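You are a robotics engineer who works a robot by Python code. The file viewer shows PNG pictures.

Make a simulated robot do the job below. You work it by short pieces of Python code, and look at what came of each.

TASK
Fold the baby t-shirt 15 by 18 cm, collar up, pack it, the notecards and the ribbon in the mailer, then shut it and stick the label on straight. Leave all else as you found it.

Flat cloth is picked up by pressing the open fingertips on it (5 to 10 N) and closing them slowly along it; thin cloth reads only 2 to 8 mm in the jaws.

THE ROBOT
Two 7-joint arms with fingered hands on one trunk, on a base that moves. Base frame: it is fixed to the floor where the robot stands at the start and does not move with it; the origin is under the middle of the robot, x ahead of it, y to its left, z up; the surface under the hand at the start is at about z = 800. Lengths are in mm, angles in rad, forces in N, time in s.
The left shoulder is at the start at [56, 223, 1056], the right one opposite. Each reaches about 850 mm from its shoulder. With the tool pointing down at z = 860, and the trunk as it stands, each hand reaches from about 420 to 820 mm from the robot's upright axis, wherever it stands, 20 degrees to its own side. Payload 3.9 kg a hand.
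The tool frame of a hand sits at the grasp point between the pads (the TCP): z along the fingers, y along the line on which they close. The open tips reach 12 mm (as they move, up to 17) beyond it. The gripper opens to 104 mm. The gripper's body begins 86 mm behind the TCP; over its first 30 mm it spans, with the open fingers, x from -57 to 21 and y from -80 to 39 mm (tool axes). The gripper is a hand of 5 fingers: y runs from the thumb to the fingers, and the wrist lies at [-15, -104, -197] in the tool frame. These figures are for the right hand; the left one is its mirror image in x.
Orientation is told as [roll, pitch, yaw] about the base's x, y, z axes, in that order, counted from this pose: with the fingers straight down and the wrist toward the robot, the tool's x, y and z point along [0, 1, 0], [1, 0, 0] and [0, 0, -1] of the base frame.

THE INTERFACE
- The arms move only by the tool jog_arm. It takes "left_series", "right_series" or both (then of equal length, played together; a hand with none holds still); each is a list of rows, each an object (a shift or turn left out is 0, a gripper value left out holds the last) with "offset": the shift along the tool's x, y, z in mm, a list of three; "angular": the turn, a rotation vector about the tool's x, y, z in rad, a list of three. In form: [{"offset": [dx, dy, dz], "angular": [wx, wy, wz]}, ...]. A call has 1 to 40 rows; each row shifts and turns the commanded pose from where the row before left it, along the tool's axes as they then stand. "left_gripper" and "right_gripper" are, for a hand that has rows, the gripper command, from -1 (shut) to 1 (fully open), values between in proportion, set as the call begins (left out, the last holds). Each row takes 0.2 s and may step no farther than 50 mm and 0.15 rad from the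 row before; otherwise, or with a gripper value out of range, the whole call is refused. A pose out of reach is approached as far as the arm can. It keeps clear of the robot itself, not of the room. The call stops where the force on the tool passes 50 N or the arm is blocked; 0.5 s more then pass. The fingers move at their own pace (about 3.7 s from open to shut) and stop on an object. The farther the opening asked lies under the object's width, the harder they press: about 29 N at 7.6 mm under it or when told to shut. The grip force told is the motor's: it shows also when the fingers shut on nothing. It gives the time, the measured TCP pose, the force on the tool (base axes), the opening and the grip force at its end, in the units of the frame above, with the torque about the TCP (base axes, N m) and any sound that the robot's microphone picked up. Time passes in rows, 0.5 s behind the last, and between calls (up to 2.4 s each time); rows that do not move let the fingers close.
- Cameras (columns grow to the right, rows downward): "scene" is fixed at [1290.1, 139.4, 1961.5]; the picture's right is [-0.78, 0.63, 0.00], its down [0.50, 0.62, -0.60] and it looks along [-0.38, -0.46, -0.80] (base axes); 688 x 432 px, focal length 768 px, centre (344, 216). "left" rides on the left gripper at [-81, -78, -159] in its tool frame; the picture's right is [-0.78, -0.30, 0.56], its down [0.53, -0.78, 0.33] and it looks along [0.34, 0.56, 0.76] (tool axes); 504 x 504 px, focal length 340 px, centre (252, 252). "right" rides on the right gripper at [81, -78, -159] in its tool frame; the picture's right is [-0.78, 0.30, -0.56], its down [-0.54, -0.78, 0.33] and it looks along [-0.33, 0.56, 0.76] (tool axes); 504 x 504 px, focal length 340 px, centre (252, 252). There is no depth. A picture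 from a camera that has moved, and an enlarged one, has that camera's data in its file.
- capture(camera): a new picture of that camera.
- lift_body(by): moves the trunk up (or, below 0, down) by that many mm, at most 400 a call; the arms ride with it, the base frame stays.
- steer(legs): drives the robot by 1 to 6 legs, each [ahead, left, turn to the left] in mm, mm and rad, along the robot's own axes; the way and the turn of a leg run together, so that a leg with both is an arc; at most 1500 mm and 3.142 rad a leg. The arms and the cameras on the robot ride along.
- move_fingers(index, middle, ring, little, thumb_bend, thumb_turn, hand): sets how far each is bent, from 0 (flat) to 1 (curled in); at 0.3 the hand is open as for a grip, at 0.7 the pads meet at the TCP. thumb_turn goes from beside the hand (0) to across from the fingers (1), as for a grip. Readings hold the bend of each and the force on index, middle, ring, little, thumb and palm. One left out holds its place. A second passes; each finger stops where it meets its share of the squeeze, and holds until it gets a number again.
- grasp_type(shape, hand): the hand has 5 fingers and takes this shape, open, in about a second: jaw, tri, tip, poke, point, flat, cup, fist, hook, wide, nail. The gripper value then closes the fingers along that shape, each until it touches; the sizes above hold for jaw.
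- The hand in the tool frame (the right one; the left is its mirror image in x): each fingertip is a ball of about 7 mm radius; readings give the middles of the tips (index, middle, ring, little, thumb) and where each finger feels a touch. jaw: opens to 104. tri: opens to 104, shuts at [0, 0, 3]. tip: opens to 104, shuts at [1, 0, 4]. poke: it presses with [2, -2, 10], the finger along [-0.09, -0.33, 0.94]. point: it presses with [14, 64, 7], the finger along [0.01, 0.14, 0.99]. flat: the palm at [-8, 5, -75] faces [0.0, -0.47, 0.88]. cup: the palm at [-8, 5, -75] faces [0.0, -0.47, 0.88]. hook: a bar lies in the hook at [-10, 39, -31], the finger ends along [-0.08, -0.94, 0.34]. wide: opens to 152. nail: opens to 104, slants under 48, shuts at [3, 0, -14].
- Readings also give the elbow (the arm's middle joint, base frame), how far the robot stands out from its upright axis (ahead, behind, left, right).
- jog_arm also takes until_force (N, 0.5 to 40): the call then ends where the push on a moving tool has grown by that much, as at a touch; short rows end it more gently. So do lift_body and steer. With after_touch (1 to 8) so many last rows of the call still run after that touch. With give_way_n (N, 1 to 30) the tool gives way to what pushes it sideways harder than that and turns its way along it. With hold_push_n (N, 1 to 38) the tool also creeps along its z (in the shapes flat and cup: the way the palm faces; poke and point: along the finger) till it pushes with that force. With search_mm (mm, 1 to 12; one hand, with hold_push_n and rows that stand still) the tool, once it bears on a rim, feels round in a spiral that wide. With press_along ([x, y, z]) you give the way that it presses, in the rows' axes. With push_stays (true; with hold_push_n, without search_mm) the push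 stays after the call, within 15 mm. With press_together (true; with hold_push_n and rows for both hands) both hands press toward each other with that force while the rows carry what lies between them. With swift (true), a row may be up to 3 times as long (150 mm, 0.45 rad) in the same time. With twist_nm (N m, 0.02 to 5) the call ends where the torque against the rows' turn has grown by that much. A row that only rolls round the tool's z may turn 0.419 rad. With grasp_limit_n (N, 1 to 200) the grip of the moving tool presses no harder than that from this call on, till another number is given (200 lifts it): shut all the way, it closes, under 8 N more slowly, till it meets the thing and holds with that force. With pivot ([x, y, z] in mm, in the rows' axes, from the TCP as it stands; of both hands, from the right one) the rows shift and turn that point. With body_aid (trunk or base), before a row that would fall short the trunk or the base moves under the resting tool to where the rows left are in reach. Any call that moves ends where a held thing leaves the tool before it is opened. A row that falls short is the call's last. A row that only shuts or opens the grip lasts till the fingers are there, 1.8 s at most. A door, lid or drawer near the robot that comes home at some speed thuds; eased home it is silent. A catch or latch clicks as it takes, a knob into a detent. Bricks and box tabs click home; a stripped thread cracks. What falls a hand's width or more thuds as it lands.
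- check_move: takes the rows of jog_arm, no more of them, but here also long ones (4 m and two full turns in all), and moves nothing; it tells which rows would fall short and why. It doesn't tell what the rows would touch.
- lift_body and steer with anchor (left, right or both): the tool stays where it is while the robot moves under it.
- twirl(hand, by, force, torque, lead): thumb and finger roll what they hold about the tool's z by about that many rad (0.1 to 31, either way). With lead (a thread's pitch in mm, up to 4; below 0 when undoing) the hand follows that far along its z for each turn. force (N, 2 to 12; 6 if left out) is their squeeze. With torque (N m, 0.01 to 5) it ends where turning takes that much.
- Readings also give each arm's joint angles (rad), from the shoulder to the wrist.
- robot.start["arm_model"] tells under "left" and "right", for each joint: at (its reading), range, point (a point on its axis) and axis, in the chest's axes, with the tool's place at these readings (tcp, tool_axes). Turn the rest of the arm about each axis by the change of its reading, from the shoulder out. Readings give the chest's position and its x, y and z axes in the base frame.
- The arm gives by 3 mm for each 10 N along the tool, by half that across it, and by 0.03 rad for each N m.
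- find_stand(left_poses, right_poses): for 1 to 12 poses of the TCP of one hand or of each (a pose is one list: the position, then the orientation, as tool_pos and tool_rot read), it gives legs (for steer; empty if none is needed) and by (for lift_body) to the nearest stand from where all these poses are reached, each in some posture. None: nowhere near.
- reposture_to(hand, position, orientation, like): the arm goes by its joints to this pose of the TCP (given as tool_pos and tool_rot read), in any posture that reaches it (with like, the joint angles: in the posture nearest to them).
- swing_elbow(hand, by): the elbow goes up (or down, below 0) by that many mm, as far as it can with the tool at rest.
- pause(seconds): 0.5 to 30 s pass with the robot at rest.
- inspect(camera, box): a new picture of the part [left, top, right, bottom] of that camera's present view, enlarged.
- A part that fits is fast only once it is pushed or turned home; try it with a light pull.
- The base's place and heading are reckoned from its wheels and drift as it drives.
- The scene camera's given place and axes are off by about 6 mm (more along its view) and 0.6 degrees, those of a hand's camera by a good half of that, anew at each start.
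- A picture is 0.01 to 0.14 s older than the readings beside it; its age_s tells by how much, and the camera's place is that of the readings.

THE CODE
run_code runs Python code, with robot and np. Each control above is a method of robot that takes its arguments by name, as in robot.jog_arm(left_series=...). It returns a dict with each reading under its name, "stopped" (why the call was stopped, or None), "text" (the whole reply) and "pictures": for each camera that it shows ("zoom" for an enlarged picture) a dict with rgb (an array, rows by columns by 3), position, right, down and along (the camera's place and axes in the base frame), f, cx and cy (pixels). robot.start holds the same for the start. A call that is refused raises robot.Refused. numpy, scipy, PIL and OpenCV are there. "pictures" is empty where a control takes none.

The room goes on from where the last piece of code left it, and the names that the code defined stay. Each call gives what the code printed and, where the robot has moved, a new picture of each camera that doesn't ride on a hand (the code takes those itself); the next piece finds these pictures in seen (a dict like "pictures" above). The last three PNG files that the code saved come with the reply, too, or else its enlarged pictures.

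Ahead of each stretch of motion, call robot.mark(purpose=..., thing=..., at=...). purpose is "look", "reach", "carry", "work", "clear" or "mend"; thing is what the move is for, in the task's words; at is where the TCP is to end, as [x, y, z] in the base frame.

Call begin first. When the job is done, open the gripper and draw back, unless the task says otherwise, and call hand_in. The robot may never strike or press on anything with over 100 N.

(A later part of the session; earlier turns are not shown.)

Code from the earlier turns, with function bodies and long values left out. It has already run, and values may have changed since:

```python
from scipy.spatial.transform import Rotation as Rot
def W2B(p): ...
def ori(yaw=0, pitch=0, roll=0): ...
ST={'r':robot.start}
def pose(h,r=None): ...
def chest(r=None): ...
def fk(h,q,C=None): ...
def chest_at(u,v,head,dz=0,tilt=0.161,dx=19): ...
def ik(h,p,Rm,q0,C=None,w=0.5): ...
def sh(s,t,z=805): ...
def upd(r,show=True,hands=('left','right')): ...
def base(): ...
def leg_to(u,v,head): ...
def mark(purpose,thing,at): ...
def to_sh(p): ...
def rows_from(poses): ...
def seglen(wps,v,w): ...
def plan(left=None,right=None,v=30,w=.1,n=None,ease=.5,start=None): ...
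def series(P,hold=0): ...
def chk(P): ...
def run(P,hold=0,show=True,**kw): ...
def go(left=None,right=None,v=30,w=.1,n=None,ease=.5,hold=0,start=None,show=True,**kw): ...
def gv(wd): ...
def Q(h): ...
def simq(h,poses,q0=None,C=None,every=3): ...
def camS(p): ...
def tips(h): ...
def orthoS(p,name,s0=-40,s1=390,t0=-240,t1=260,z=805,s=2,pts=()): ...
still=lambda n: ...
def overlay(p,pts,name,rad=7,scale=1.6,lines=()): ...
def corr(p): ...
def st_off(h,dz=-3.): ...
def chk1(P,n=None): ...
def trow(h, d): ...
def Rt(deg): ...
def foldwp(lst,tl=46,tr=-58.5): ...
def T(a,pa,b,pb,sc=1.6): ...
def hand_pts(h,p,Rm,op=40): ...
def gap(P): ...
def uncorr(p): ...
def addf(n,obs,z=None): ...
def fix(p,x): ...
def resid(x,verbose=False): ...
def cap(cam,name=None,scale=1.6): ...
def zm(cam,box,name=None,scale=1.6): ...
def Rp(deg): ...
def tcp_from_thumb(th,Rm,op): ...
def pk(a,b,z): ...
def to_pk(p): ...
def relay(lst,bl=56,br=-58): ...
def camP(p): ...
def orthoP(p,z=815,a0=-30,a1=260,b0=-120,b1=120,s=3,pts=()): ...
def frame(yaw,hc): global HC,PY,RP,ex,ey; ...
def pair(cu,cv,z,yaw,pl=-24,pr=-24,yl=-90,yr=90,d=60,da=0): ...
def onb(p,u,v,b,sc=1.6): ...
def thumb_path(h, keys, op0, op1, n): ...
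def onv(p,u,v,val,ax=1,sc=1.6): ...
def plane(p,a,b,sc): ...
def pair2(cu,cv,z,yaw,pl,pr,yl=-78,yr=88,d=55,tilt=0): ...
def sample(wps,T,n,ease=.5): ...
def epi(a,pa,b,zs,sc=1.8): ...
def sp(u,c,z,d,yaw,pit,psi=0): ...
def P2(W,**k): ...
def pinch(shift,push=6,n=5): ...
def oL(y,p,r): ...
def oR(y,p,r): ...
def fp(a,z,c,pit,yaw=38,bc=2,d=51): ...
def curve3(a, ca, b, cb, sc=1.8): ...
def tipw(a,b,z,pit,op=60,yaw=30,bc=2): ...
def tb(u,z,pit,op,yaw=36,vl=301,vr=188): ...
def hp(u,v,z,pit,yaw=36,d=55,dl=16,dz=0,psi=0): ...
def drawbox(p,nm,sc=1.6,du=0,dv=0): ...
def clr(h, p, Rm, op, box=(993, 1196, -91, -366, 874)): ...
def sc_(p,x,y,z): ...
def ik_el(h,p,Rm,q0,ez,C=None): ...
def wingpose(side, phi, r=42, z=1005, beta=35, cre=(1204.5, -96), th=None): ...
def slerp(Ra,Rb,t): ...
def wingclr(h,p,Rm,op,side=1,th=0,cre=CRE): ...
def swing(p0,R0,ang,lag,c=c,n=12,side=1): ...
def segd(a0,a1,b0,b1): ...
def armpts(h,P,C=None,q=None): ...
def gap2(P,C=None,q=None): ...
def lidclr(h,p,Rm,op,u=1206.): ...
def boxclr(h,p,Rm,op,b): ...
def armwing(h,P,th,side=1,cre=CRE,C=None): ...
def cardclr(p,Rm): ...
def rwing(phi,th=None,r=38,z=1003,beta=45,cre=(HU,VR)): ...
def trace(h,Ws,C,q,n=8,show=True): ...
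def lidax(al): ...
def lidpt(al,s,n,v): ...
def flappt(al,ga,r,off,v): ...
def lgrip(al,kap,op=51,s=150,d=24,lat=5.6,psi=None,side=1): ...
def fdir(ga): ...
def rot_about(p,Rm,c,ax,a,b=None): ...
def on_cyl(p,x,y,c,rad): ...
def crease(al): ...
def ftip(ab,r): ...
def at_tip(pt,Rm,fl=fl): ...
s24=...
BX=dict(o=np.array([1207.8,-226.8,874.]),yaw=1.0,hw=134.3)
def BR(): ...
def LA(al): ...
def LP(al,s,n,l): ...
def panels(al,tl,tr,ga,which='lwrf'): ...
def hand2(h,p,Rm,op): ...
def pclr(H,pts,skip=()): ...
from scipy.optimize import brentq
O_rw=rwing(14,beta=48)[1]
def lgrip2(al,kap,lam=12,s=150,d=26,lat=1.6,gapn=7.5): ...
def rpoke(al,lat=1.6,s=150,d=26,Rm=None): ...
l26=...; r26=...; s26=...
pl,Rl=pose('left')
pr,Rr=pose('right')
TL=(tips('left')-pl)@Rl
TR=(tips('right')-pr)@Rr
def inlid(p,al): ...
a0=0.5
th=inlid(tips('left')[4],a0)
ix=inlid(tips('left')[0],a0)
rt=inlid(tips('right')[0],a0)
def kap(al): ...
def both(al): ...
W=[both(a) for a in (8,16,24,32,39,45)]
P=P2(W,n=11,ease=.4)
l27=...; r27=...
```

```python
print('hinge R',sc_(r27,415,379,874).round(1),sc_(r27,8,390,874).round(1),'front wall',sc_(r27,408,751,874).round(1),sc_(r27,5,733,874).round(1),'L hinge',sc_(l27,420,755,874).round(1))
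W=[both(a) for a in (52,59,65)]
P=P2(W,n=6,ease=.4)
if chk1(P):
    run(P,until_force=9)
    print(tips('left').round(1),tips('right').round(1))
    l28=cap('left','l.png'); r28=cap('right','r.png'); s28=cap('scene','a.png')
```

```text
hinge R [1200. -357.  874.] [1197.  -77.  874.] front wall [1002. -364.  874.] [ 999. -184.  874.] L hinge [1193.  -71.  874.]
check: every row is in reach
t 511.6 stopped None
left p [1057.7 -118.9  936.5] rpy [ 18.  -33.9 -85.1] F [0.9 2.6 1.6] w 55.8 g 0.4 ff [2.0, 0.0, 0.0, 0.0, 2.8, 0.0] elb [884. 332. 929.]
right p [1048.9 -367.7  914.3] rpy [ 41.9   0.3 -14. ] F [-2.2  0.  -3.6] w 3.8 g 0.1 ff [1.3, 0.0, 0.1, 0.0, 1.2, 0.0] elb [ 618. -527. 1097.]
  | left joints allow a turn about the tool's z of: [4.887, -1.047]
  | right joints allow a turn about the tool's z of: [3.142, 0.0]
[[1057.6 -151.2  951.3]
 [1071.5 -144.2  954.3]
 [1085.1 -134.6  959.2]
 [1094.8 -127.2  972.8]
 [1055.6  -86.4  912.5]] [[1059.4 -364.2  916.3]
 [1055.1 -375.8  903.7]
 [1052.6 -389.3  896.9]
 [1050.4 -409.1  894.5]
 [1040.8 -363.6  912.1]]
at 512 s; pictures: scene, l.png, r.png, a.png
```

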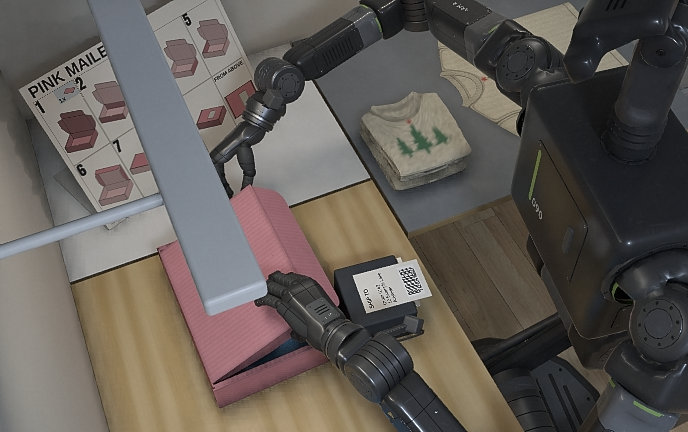

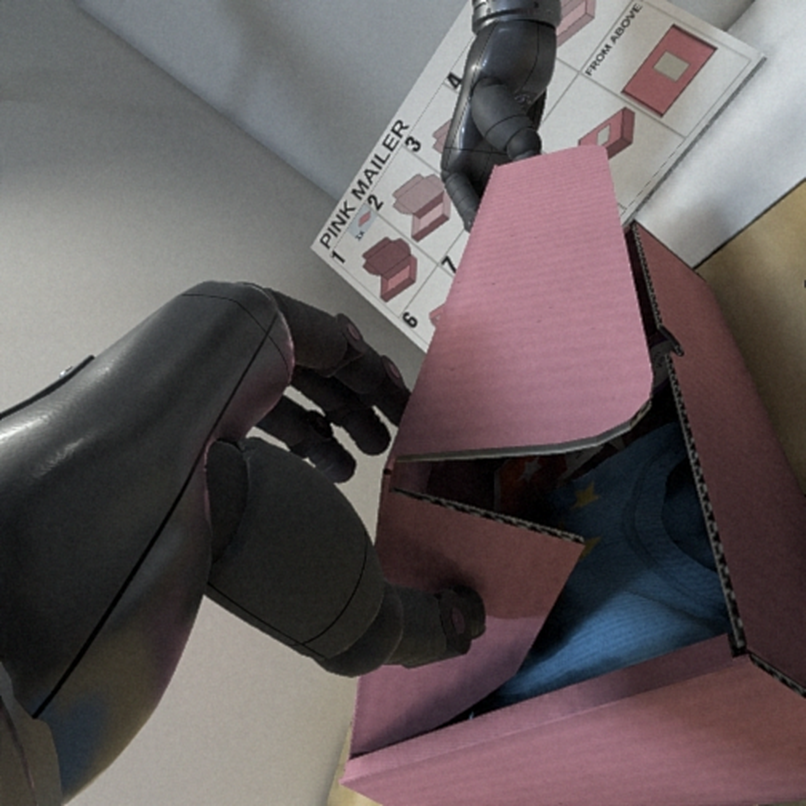

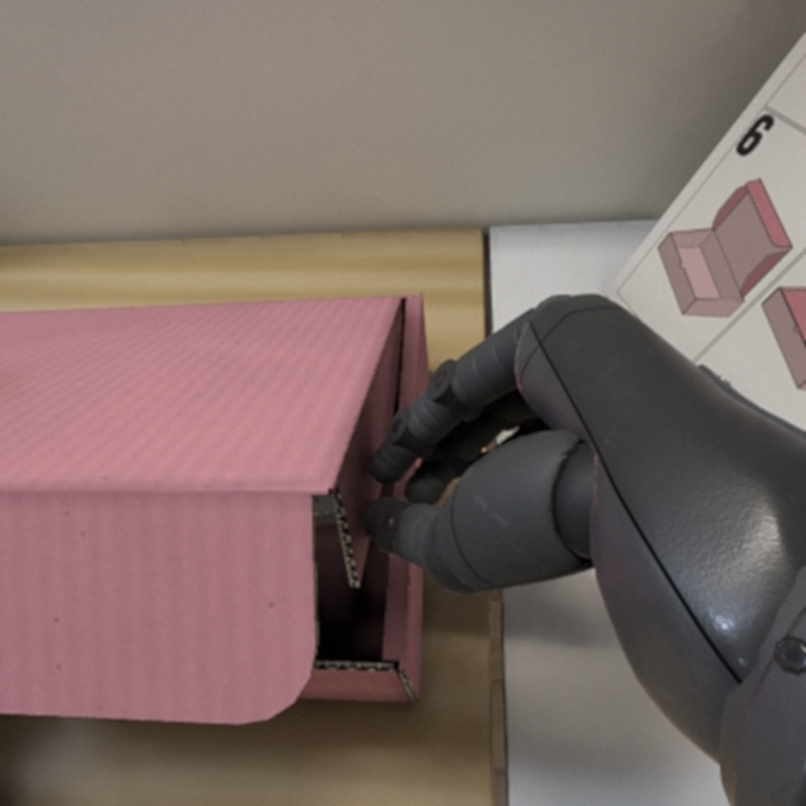

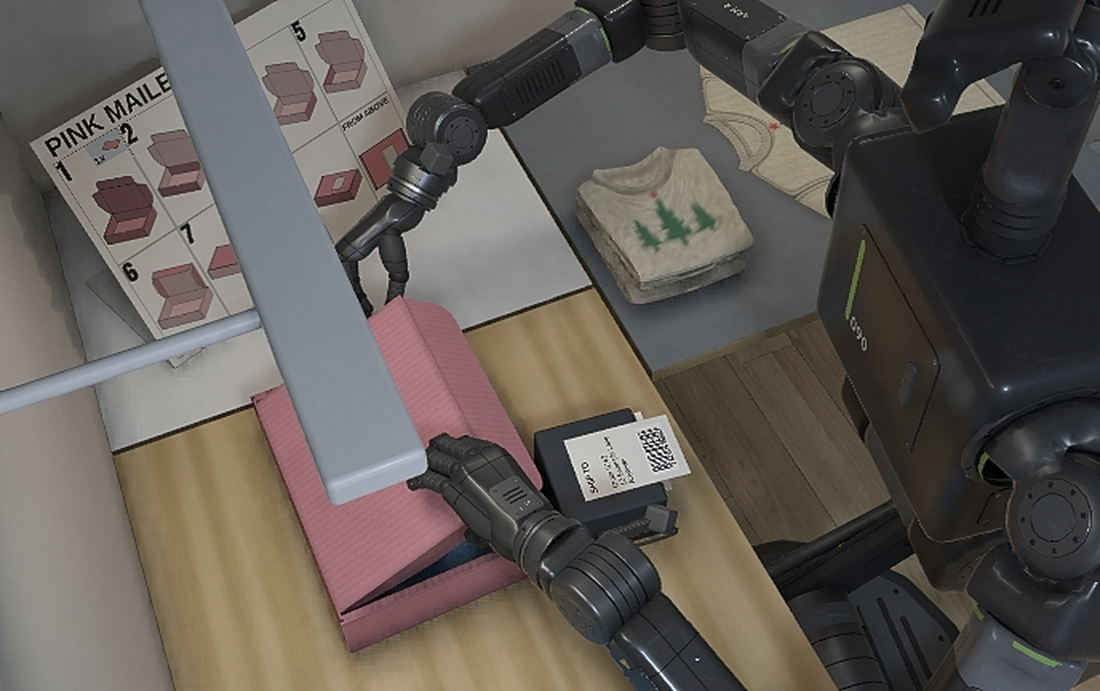

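```python
print('hinge R',sc_(r28,406,297,876).round(1),sc_(r28,2,314,876).round(1),'front wall',sc_(r28,395,667,874).round(1),sc_(r28,322,663,874).round(1))
print('L front wall',sc_(l28,737,650,874).round(1),sc_(l28,686,430,874).round(1),sc_(l28,634,227,874).round(1),'notch',sc_(l28,672,355,874).round(1),sc_(l28,662,318,874).round(1))
print('lid corner R',T(r28,(330,490),l28,(497,165)),'L corner',onv(l28,388,465,-84,1).round(1),'flap end',onv(l28,402,459,-89,1).round(1),onv(l28,590,441,-90,1).round(1),onv(l28,652,380,-108,1).round(1))
print('flap edge R',onv(r28,240,724,-327,1).round(1))
BX['o']=np.array([1199.5,-219.,874.]); BX['yaw']=0.6
print('model corner',LP(65,196,0,135).round(1),LP(65,196,0,-135).round(1),'index',inlid(tips('left')[0],65).round(1))
```

```text
hinge R [1198. -357.  876.] [1194. -100.  876.] front wall [1001. -364.  874.] [1001. -337.  874.]
L front wall [996. -76. 874.] [ 995. -155.  874.] [ 997. -347.  874.] notch [ 994. -200.  874.] [ 994. -231.  874.]
lid corner R (array([1024.31, -355.88,  962.96]), [np.float64(1.1208670943539005), np.float64(1.1208670943540626)]) L corner [1017.1  -84.   964.5] flap end [1017.8  -89.   961.4] [982.3 -90.  934.7] [ 970.1 -108.   927.1]
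flap edge R [ 976.1 -327.   916.6]
model corner [1020.5  -85.9  956.8] [1023.3 -355.9  956.8] index [160.6  10.3  69.3]
at 512 s; pictures: none, as the robot has not moved
```

```python
BX['o']=np.array([1197.3,-219.,874.]); BX['yaw']=0.8
A0=63.5
print(LP(A0,196,1.5,135).round(1),LP(A0,196,1.5,-135).round(1),'left index',inlid(tips('left')[0],A0).round(1))
OP=66
TT=np.array([0,-(OP/2+7.5),3.]); TI=np.array([6,OP/2+7,4.])
def thumb_on(al,ga,r,off=6.5,l=-3):
    S,N,L=LA(al+ga); return LP(al,196,0,l)+r*S+off*N
def rthumb(al,ga,r,off=6.5,pitch=-24,yaw=22):
    Rm=ori(yaw,pitch); return thumb_on(al,ga,r,off)-Rm@TT,Rm
for al,ga,r,pt in [(A0,66,50,-22),(64,80,49,-22),(64.5,95,46,-22),(65.5,110,42,-23),(70,110,42,-27),(75,110,42,-32)]:
    p,Rm=rthumb(al,ga,r,pitch=pt); H=hand2('right',p,Rm,OP)
    print(al,ga,p.round(0),'thumb',(p+Rm@TT).round(0),'idx',inlid(p+Rm@TI,al).round(0),'panel',pclr(H,panels(al,90,90,ga),(4,)),'disp',round(boxclr('right',p,Rm,OP,(810,962,-195,-60,801,877))),'left',round((np.linalg.norm(H[:,None,:3]-hand2('left',*pose('left'),56)[None,:,:3],axis=2)-H[:,None,3]-hand2('left',*pose('left'),56)[None,:,3]).min()))
pre=rthumb(A0,66,50,off=22,pitch=-22)
pr,Rr=pose('right')
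WR=[(pr+[-4,-22,8],Rr),((1010,-392,975),slerp(Rr,pre[1],.3)),((985,-320,1000),slerp(Rr,pre[1],.7)),(pre[0]+[-8,-22,22],slerp(Rr,pre[1],.97)),pre]
P=plan(right=WR,v=24,w=.1); pn=panels(A0,88,88,66); n=len(P['right'])
print([pclr(hand2('right',p,Rm,min(OP,3+28*.2*i)),pn)[0] for i,(p,Rm) in enumerate(P['right'])])
print(gap2(P).min()); chk1(P); qb=simq('right',P['right'],every=3)
trace('right',[pre,rthumb(65.5,110,42,pitch=-23),rthumb(75,110,42,pitch=-32),(np.array([1012,-207,886.]),ori(22,-5))],None,qb)
```

```text
[1020.7  -86.5  962.8] [1024.5 -356.4  962.8] left index [158.7   7.2  69.8]
63.5 66 [1013. -211.  953.] thumb [ 979. -225.  935.] idx [175.  13.  30.] panel (8, 0) disp 59 left 24
64 80 [1021. -211.  942.] thumb [ 987. -225.  924.] idx [163.   9.  30.] panel (3, 0) disp 53 left 23
64.5 95 [1032. -211.  936.] thumb [ 998. -225.  918.] idx [150.   9.  30.] panel (3, 0) disp 53 left 26
65.5 110 [1043. -211.  933.] thumb [1009. -225.  914.] idx [139.  14.  30.] panel (7, 0) disp 58 left 28
70 110 [1039. -212.  920.] thumb [1007. -225.  899.] idx [139.  14.  29.] panel (7, 0) disp 48 left 27
75 110 [1036. -212.  906.] thumb [1005. -225.  882.] idx [139.  15.  27.] panel (8, 0) disp 42 left 27
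[1, 17, 22, 25, 28, 28, 27, 31, 36, 35, 33, 30, 22, 14]
30
check: every row is in reach
right 0 [1049. -368.  914.] [ 0.83  1.29 -0.98  1.74  1.75 -0.56  0.47] 0.0 0.0 elb [ 617. -526. 1096.] wr [ 914. -481. 1052.]
right 3 [1030. -391.  947.] [ 0.83  1.39 -0.92  1.78  1.85 -0.6   0.31] 0.0 0.0 elb [ 594. -531. 1119.] wr [ 894. -500. 1087.]
right 6 [ 993. -366.  992.] [ 0.86  1.54 -0.89  2.04  1.7  -0.55  0.26] 0.0 0.0 elb [ 558. -532. 1156.] wr [ 852. -461. 1137.]
right 9 [ 988. -280.  997.] [ 0.88  1.42 -0.87  2.31  1.11 -0.66  0.61] 0.0 0.0 elb [ 588. -533. 1130.] wr [ 839. -364. 1142.]
right 12 [ 999. -221.  976.] [ 0.87  1.19 -0.91  2.38  0.77 -0.84  0.71] 0.0 0.0 elb [ 643. -520. 1080.] wr [ 847. -299. 1120.]
right 13 [1003. -212.  965.] [ 0.85  1.15 -0.93  2.37  0.7  -0.86  0.72] 0.0 0.0 elb [ 652. -515. 1068.] wr [ 851. -289. 1108.]
r [1043. -211.  933.] [  0. -23.  22.] [ 0.82  1.04 -0.97  2.21  0.63 -0.78  0.67] 0.0 0.0 elb [ 673. -501. 1043.] wr [ 888. -290. 1073.] 319
r [1036. -212.  906.] [  0. -32.  22.] [ 0.55  1.06 -0.87  2.21  0.3  -0.55  0.81] 0.0 0.0 elb [ 634. -498. 1019.] wr [ 862. -299. 1018.] 319
r [1012. -207.  886.] [ 0. -5. 22.] [ 0.9   0.95 -1.05  2.17  0.82 -1.08  0.58] 0.0 0.0 elb [ 703. -489. 1037.] wr [ 905. -266. 1073.] 330
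at 512 s; pictures: scene
```

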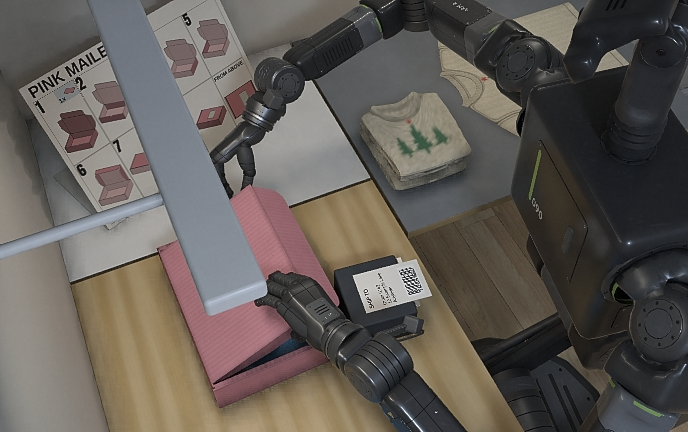

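```python
print(ST['r']['left_bend'])
mark('clear','mailer (wings)',pose('left')[0])
upd(robot.move_fingers(thumb_bend=0.22,hand='left'))
print(tips('left').round(1))
pr,Rr=pose('right')
WR[0]=(pr+[-4,-22,8],Rr)
P=plan(right=WR,v=24,w=.1)
mark('reach','mailer (tuck flap)',pre[0])
run(P,right_gripper=gv(OP))
upd(ST['r'],hands=('left',))
print(tips('left').round(1),tips('right').round(1),Q('right'))
l29=cap('left','l.png'); r29=cap('right','r.png'); s29=cap('scene','a.png')
```

```text
[0.49, 0.51, 0.55, 0.54, 0.49, 1.0]
t 513.0 stopped None
left p [1057.6 -119.7  935.9] rpy [ 18.  -34.  -85.1] F [1.1 1.  1.4] w 89.6 g 0.9 ff [1.9, 0.0, 0.1, 0.1, 0.1, 0.0] elb [884. 332. 929.]
right p [1049.5 -367.8  914.4] rpy [ 41.9   0.2 -13.9] F [-2.   0.4 -3.1] w 3.4 g 3.1 ff [1.6, 0.0, 0.0, 0.0, 0.6, 0.1] elb [ 618. -527. 1096.]
[[1057.5 -151.9  950.7]
 [1071.3 -144.9  953.7]
 [1085.  -135.3  958.7]
 [1094.7 -127.9  972.3]
 [1055.9  -59.8  901.4]]
t 516.3 stopped None
right p [1002.  -210.7  965.2] rpy [ -0.  -22.4  22.1] F [-0.6  0.8 -0.3] w 65.0 g 0.0 ff [0.1, 0.1, 0.0, 0.0, 0.0, 0.0] elb [ 652. -516. 1069.]
  | right joints allow a turn about the tool's z of: [1.222, -3.84]
t 516.3 stopped None
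left p [1057.4 -119.4  936. ] rpy [ 18.  -34.  -85.2] F [1.1 0.5 0.9] w 90.2 g 0.6 ff [1.2, 0.0, 0.0, 0.1, 0.0, 0.0] elb [884. 331. 928.]
  | right joints allow a turn about the tool's z of: [1.222, -3.84]
[[1057.2 -151.6  950.8]
 [1071.1 -144.7  953.8]
 [1084.8 -135.1  958.8]
 [1094.5 -127.8  972.4]
 [1056.5  -59.1  900.6]] [[1035.4 -190.7  977. ]
 [1042.1 -206.1  976.8]
 [1045.7 -222.1  980.1]
 [1051.3 -237.6  991.5]
 [ 968.1 -225.   947.8]] [ 0.85  1.15 -0.93  2.38  0.69 -0.86  0.73]
at 516 s; pictures: scene, l.png, r.png, a.png
```

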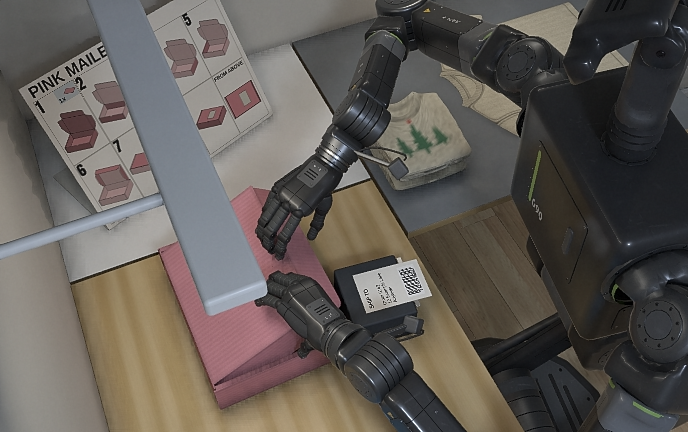

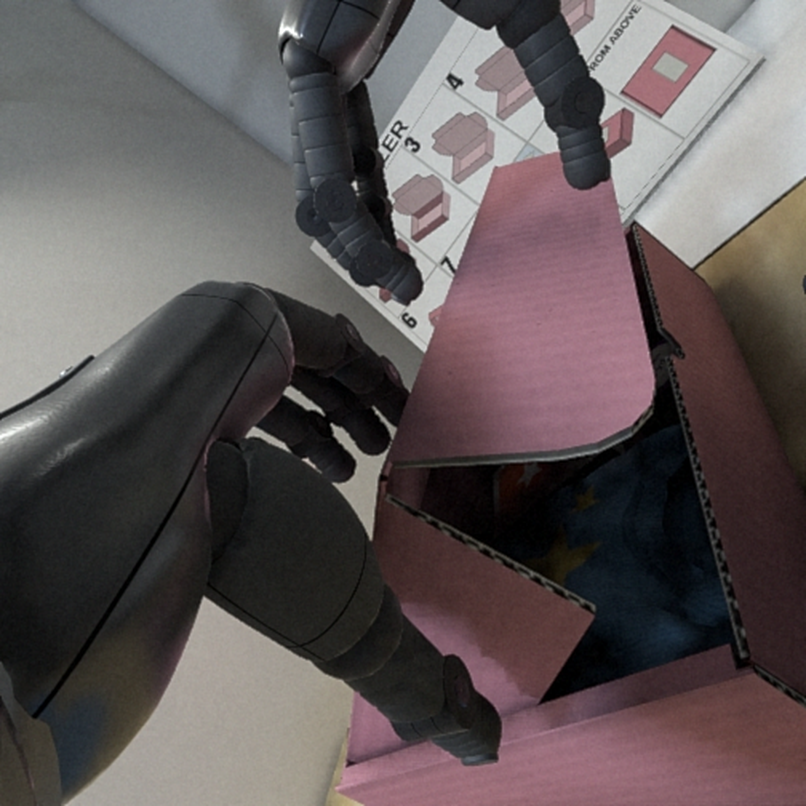

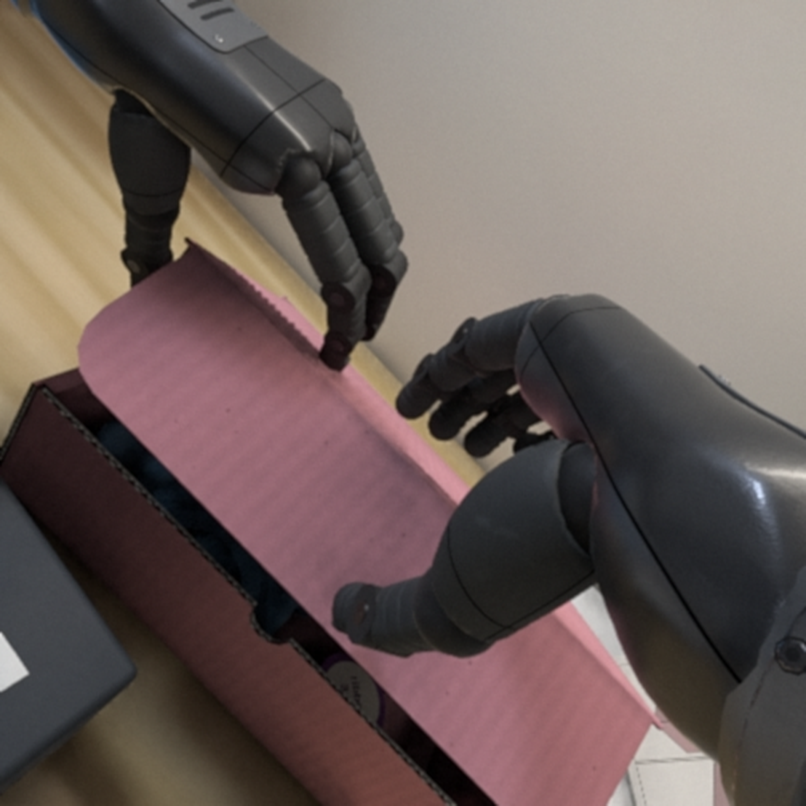

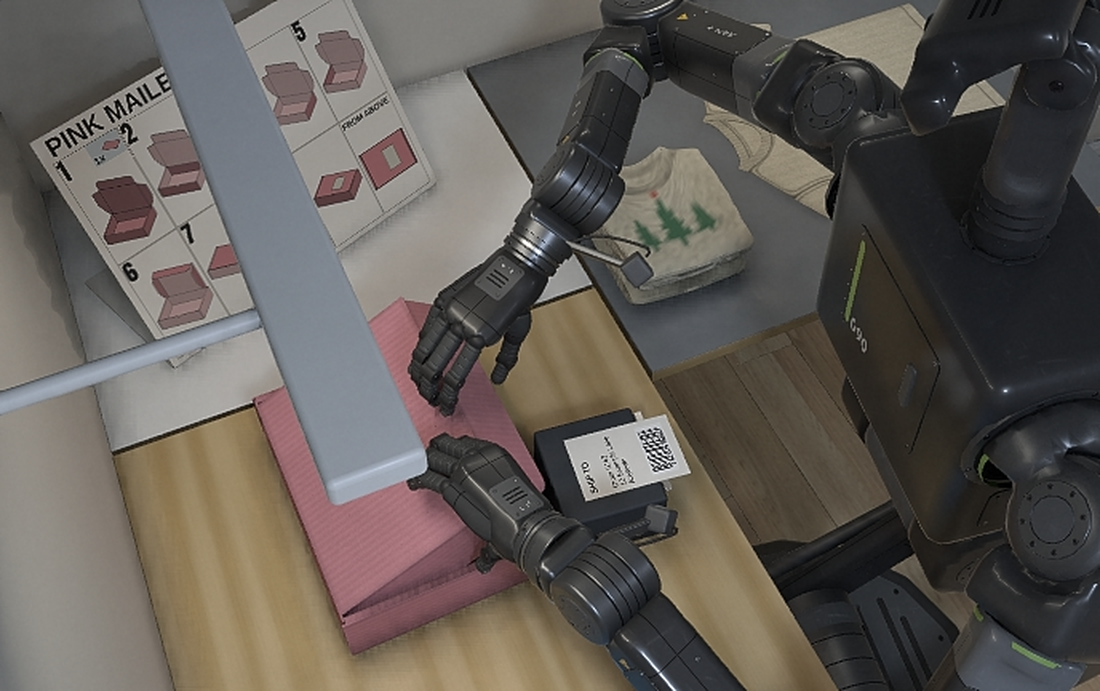

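```python
BX['o'][1]=-217.5
pl,Rl=pose('left'); pr,Rr=pose('right')
TLi=(tips('left')[0]-pl)@Rl; TT=(tips('right')[4]-pr)@Rr; TI=(tips('right')[0]-pr)@Rr
ix=inlid(tips('left')[0],A0); print(ix,TT,TI)
def lidx(al,dn=0,Rm=Rl): return LP(al,ix[0],ix[1]+dn,ix[2])-Rm@TLi,Rm
W=[(lidx(A0),rthumb(A0,66,50,off=7,pitch=-22)),(lidx(64.2),rthumb(64,80,49,off=5,pitch=-22)),(lidx(65),rthumb(64.5,95,47,off=4,pitch=-22)),(lidx(65.7),rthumb(65,110,44,off=3.5,pitch=-23))]
P=P2(W,n=8,ease=.3)
mark('work','mailer (tuck the flap inside the front wall)',W[-1][1][0])
run(P,until_force=14)
print(tips('left')[0].round(1),tips('right').round(1))
l30=cap('left','l.png'); r30=cap('right','r.png'); s30=cap('scene','a.png')
```

```text
[158.8    6.64  67.82] [ -0.5 -40.6   2.1] [ 5.9 40.1  3.8]
t 519.2 stopped None
left p [1055.3 -118.8  930.6] rpy [ 18.  -34.1 -85.1] F [2.8 0.5 1.7] w 91.4 g 1.5 ff [2.7, 0.1, 0.0, 0.1, 0.0, 0.0] elb [881. 333. 925.]
right p [1045.1 -210.   930. ] rpy [  0.3 -22.5  21.9] F [-3.7 -0.6 -1.6] w 68.2 g 0.1 ff [0.0, 0.0, 0.0, 0.1, 2.8, 0.0] elb [ 677. -501. 1042.]
  | left joints allow a turn about the tool's z of: [4.887, -1.047]
  | right joints allow a turn about the tool's z of: [1.396, -3.84]
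[1056.4 -152.2  946.8] [[1078.6 -190.1  941.9]
 [1085.2 -205.6  941.6]
 [1088.8 -221.6  944.9]
 [1094.3 -237.1  956.2]
 [1008.7 -225.   910.7]]
at 519 s; pictures: scene, l.png, r.png, a.png
```

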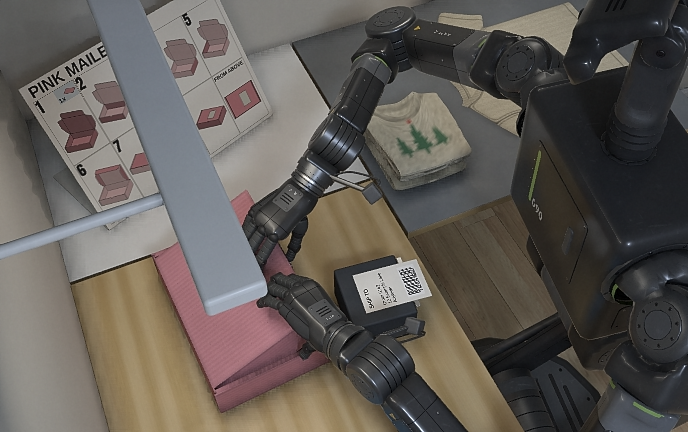

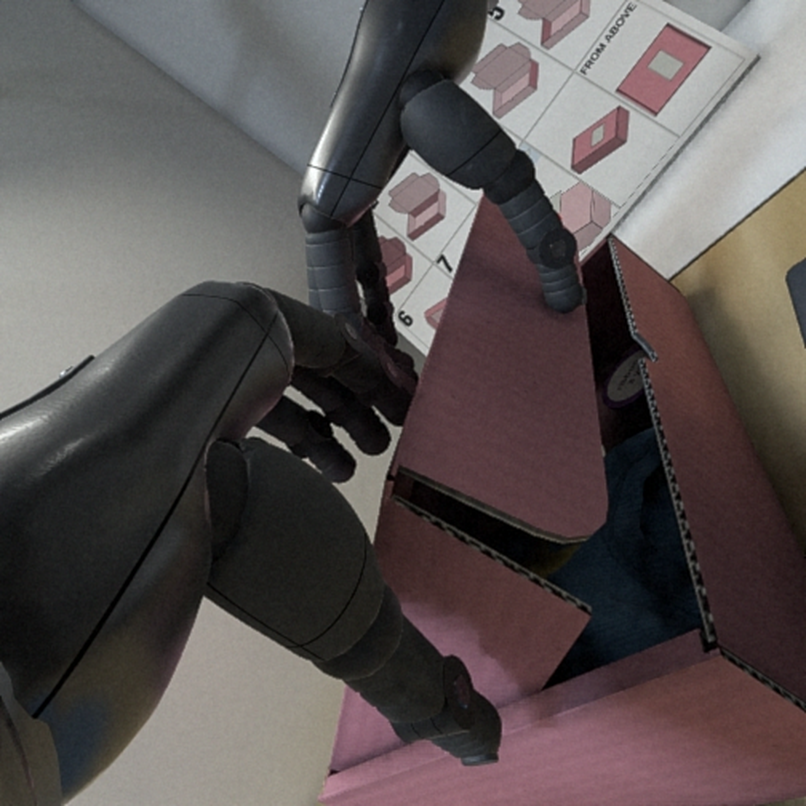

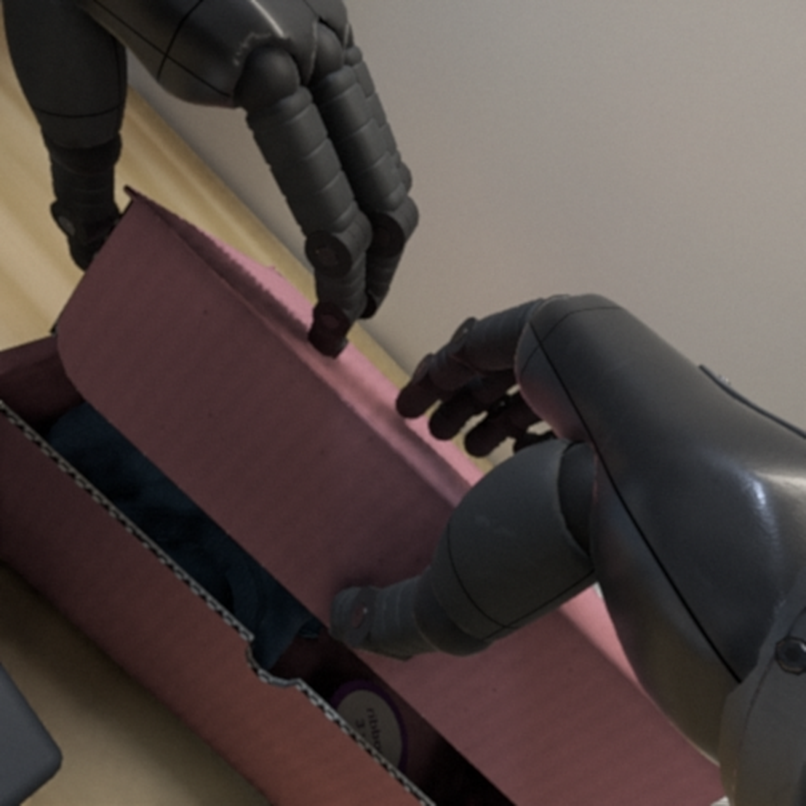

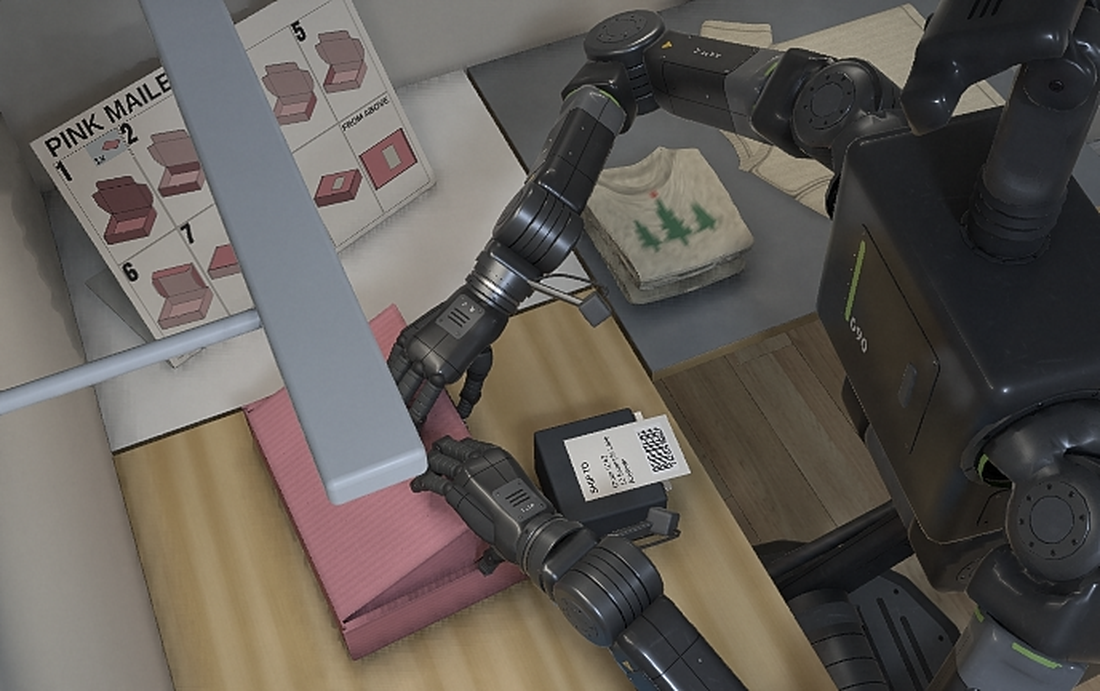

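```python
wa=sc_(l30,709,645,874); wb=sc_(l30,612,240,874); print('wall',wa.round(1),wb.round(1),sc_(r30,3,405,874).round(1),sc_(r30,425,803,874).round(1))
yaw=np.degrees(np.arctan2(wb[0]-wa[0],-(wb[1]-wa[1]))); print('yaw',yaw)
print('L corner',T(l30,(391,478),r30,(127,189)),'flap crease end',T(l30,(401,468),r30,(135,198)))
print('flap edge L',T(l30,(607,510),r30,(72,388)), 'side end',T(l30,(560,541),r30,(55,330)))
def ray(p,x,y): a=np.array(onv(p,x,y,-100,1)); b=np.array(onv(p,x,y,-300,1)); return a,b
def plane_of(p,pts):
    a=ray(p,*pts[0]); b=ray(p,*pts[1]); n=np.cross(a[1]-a[0],b[1]-a[0]); n/=np.linalg.norm(n); return a[0],n
def line_from(pa,A,pb,B,vs=(-110,-220,-330)):
    o1,n1=plane_of(pa,A); o2,n2=plane_of(pb,B)
    return np.array([np.linalg.solve([n1,n2,[0,1,0]],[n1@o1,n2@o2,v]) for v in vs]).round(1)
print('edge',line_from(l30,[(606,490),(587,325)],r30,[(85,400),(320,622)]))
print('rim',line_from(l30,[(700,600),(648,375)],r30,[(3,405),(245,635)]))
print('thumb',tips('right')[4].round(1),'scene hinge',sc_(s30,246,411,876).round(0),sc_(s30,345,622,876).round(0),'before',sc_(s29,255,399,876).round(0),sc_(s29,343,616,876).round(0))
```

```text
wall [996. -75. 874.] [1008. -343.  874.] [998. -96. 874.] [1008. -292.  874.]
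yaw 2.5637702114650045
L corner (array([1019.85,  -85.85,  954.9 ]), [np.float64(0.14972983276431417), np.float64(0.14972983276437524)]) flap crease end (array([1019.25,  -89.61,  954.24]), [np.float64(0.5929208835502892), np.float64(0.5929208835496619)])
flap edge L (array([1006.22, -108.8 ,  894.35]), [np.float64(0.12729556171330297), np.float64(0.12729556171289513)]) side end (array([1010.22,  -92.64,  905.63]), [np.float64(1.9227783862911703), np.float64(1.9227783862911565)])
Traceback (most recent call last):
  File "code69", line 4, in onv
    d=ray(p,u/sc,v/sc); o=p['position']; return o+d*(val-o[ax])/d[ax]
  File "code217", line 5, in ray
    def ray(p,x,y): a=np.array(onv(p,x,y,-100,1)); b=np.array(onv(p,x,y,-300,1)); return a,b
                               ~~~^^^^^^^^^^^^^^
  File "code69", line 4, in onv
    d=ray(p,u/sc,v/sc); o=p['position']; return o+d*(val-o[ax])/d[ax]
  File "code217", line 5, in ray
    def ray(p,x,y): a=np.array(onv(p,x,y,-100,1)); b=np.array(onv(p,x,y,-300,1)); return a,b
                               ~~~^^^^^^^^^^^^^^
RecursionError: maximum recursion depth exceeded
at 519 s; pictures: none, as the robot has not moved
```

```python
def ray(p,u,v):
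    d=np.array(p['along'])+(u-p['cx'])/p['f']*np.array(p['right'])+(v-p['cy'])/p['f']*np.array(p['down']); return d/np.linalg.norm(d)
print(sc_(l30,709,645,874).round(1),T(l30,(391,478),r30,(127,189)))
def plane_of(p,pts,sc=1.6):
    n=np.cross(ray(p,pts[0][0]/sc,pts[0][1]/sc),ray(p,pts[1][0]/sc,pts[1][1]/sc)); return np.array(p['position']),n/np.linalg.norm(n)
def line_from(pa,A,pb,B,vs=(-110,-220,-330)):
    o1,n1=plane_of(pa,A); o2,n2=plane_of(pb,B)
    return np.array([np.linalg.solve([n1,n2,[0,1,0]],[n1@o1,n2@o2,v]) for v in vs]).round(1)
print('edge',line_from(l30,[(606,490),(587,325)],r30,[(85,400),(320,622)]))
print('rim',line_from(l30,[(700,600),(648,375)],r30,[(3,405),(245,635)]))
print('thumb',tips('right')[4].round(1),'scene hinge',sc_(s30,246,411,876).round(0),sc_(s30,345,622,876).round(0),'before',sc_(s29,255,399,876).round(0),sc_(s29,343,616,876).round(0))
```

```text
[996. -75. 874.] (array([1019.85,  -85.85,  954.9 ]), [np.float64(0.14972983276421545), np.float64(0.1497298327644441)])
edge [[ 984.8 -110.   920.6]
 [ 956.2 -220.   962.9]
 [ 927.5 -330.  1005.2]]
rim [[ 981.4 -110.   900.1]
 [ 974.2 -220.   917.9]
 [ 967.  -330.   935.7]]
thumb [1008.7 -225.   910.7] scene hinge [1211. -323.  876.] [1191.  -52.  876.] before [1199. -334.  876.] [1190.  -59.  876.]
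at 519 s; pictures: none, as the robot has not moved
```

```python
BX['yaw']=2.7; 
wm=np.array([1002.3,-209.,874.]); BX['o']=wm+200.0*BR()[:,0]; print(BX['o'])
A1=65.7; print(LP(A1,197.5,1.5,135).round(1))
pl,Rl=pose('left'); pr,Rr=pose('right')
TLi=(tips('left')[0]-pl)@Rl; TT=(tips('right')[4]-pr)@Rr
ix=inlid(tips('left')[0],A1); tl=inlid(tips('right')[4],A1); print(ix.round(1),tl.round(1))
def lidx(al,dn=0,Rm=Rl): return LP(al,ix[0],ix[1]+dn,ix[2])-Rm@TLi,Rm
def rth(al,ds,dn,pitch,dl=0):
    Rm=ori(22,pitch); return LP(al,tl[0]+ds,tl[1]+dn,tl[2]+dl)-Rm@TT,Rm
W=[(lidx(69,-1),rth(69,-2,2,-25,1)),(lidx(73,-1.5),rth(73,-2.5,4.5,-29,3)),(lidx(76.5,-1.5),rth(76.5,-2.5,7,-32,5))]
print([(w[1][0]+w[1][1]@TT).round(1) for w in W])
P=P2(W,n=7,ease=.3)
run(P,until_force=7)
print(tips('left').round(1),tips('right').round(1))
l31=cap('left','l.png'); r31=cap('right','r.png'); s31=cap('scene','a.png')
```

```text
[1202.08 -199.58  874.  ]
[1016.5  -73.2  956.6]
[160.5   7.4  54.2] [192.2 -46.5 -16.3]
[array([1009.5, -224. ,  900.6]), array([1009.2, -222. ,  889.3]), array([1009.1, -220. ,  879.8])]
t 521.1 stopped None
left p [1044.  -119.8  902.5] rpy [ 18.1 -34.3 -85. ] F [2.6 1.8 3.7] w 92.2 g 1.8 ff [4.5, 0.1, 0.1, 0.1, 0.1, 0.0] elb [864. 336. 914.]
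right p [1041.9 -206.6  904.4] rpy [ -0.4 -32.   22.2] F [-4.4 -1.  -2.8] w 65.3 g 0.1 ff [0.1, 0.0, 0.1, 0.0, 3.8, 0.0] elb [ 643. -494. 1012.]
  | left joints allow a turn about the tool's z of: [4.887, -0.873]
  | right joints allow a turn about the tool's z of: [1.92, -0.524]
[[1044.2 -153.   919.7]
 [1057.8 -144.9  920.5]
 [1071.4 -135.2  925.4]
 [1081.1 -127.7  939. ]
 [1042.9  -59.6  866.8]] [[1073.  -187.5  922.4]
 [1079.7 -202.9  922.4]
 [1082.8 -219.1  925.4]
 [1086.5 -235.3  936.6]
 [1011.  -220.   879.6]]
at 521 s; pictures: scene, l.png, r.png, a.png
```

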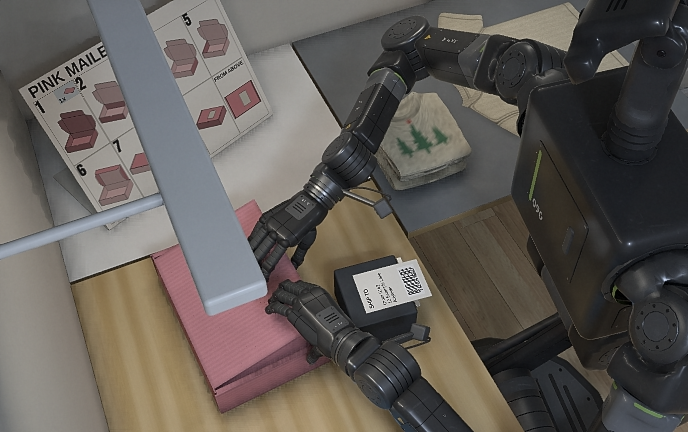

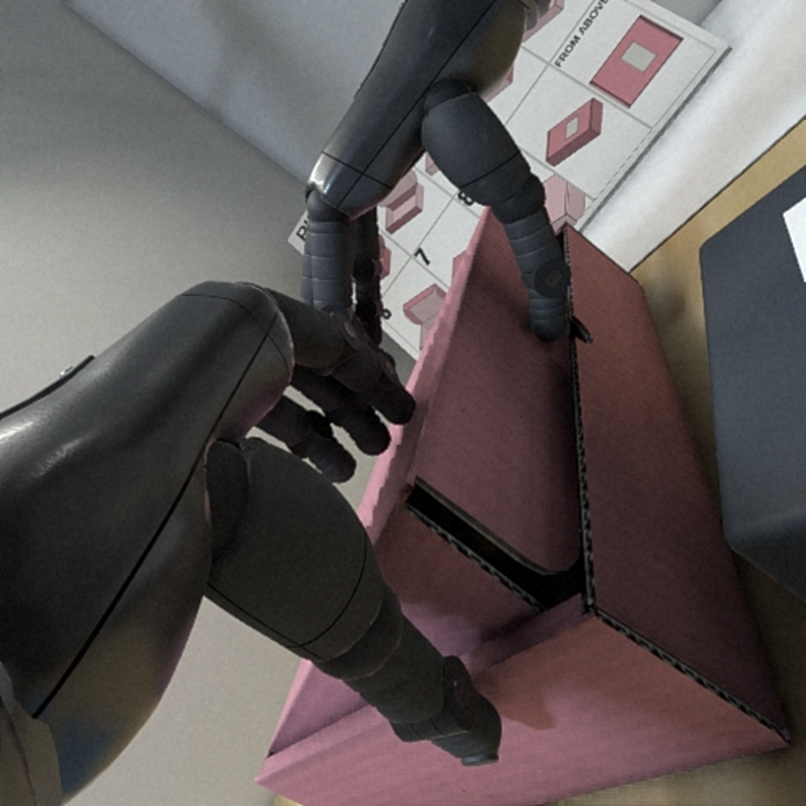

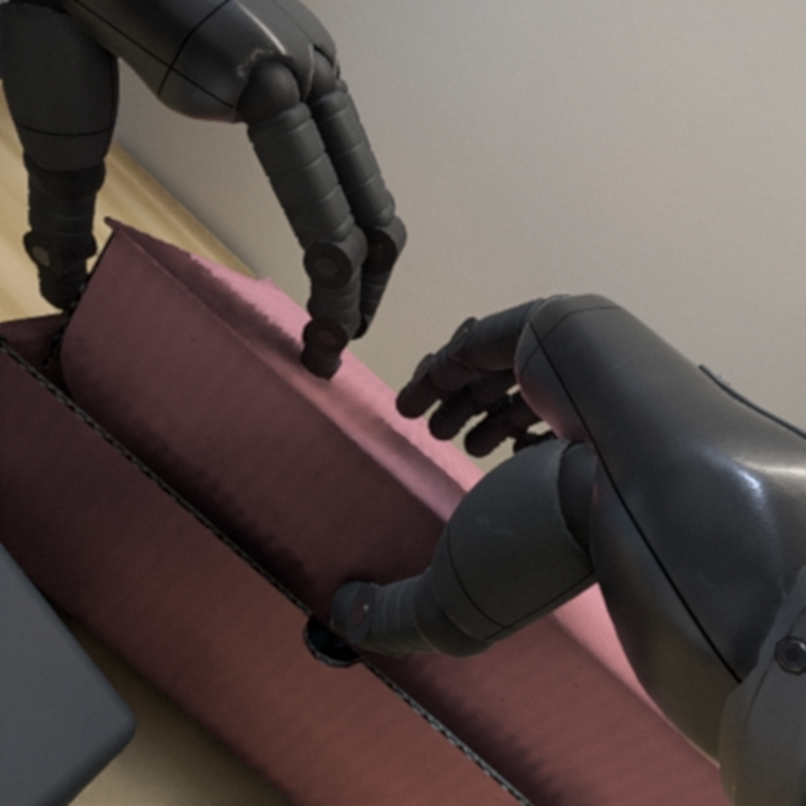

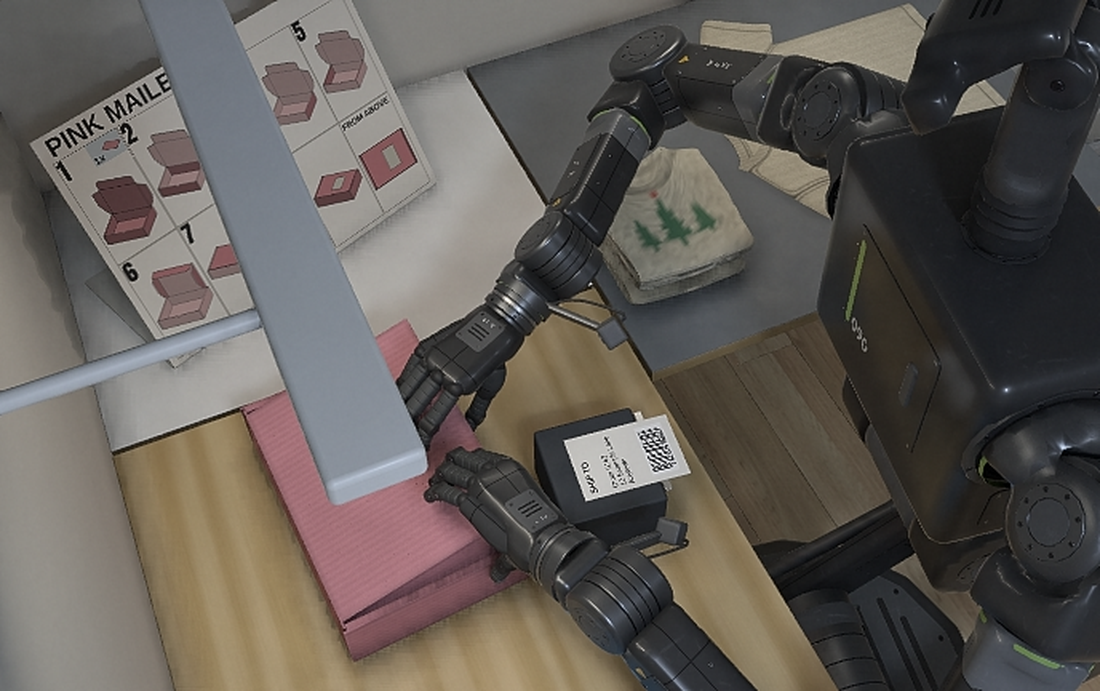

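```python
def rt(pt,pitch): Rm=ori(20,pitch); return np.array(pt,float)-Rm@TT,Rm
W=[(lidx(77,-1.5),rt((1006,-220,887),-27)),(lidx(79.5,-1.5),rt((990,-222,891),-15)),(lidx(85,-2),rt((975,-224,888),-6)),(lidx(90,-2.5),rt((966,-226,885),2))]
print([(w[1][0]+w[1][1]@TI).round(1) for w in W])
P=P2(W,n=10,ease=.3); print(gap2(P))
mark('work','mailer (press the lid shut)',W[-1][1][0])
run(P,until_force=12)
print(tips('left').round(1),tips('right').round(1))
l32=cap('left','l.png'); r32=cap('right','r.png'); s32=cap('scene','a.png')
```

```text
[array([1074.4, -188.4,  924.2]), array([1064.2, -188.3,  911.7]), array([1051.3, -189.5,  895.8]), array([1042.5, -191.4,  881.1])]
[25 26 26 26 26 25 23 22 21 21 21]
t 524.6 stopped None
left p [1037.8 -119.4  861.2] rpy [ 18.  -34.1 -85.2] F [ 1.2 -0.8  3. ] w 92.5 g 1.6 ff [1.3, 1.8, 0.1, 0.0, 0.0, 0.1] elb [849. 342. 906.]
right p [1008.8 -209.8  887.8] rpy [ 0.   1.5 19.9] F [ 0.3 -0.2  0. ] w 65.9 g 0.1 ff [0.0, 0.0, 0.1, 0.0, 0.0, 0.1] elb [ 724. -483. 1043.]
  | left joints allow a turn about the tool's z of: [4.887, -0.873]
  | right joints allow a turn about the tool's z of: [2.269, -3.491]
[[1037.3 -153.1  877.4]
 [1051.4 -145.3  879.8]
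 [1065.2 -135.   884. ]
 [1074.9 -127.7  897.6]
 [1037.   -59.1  825.7]] [[1044.3 -190.6  883. ]
 [1050.3 -206.3  882.7]
 [1054.8 -221.9  886.8]
 [1064.2 -235.9  897.5]
 [ 969.7 -224.7  885.7]]
at 525 s; pictures: scene, l.png, r.png, a.png
```

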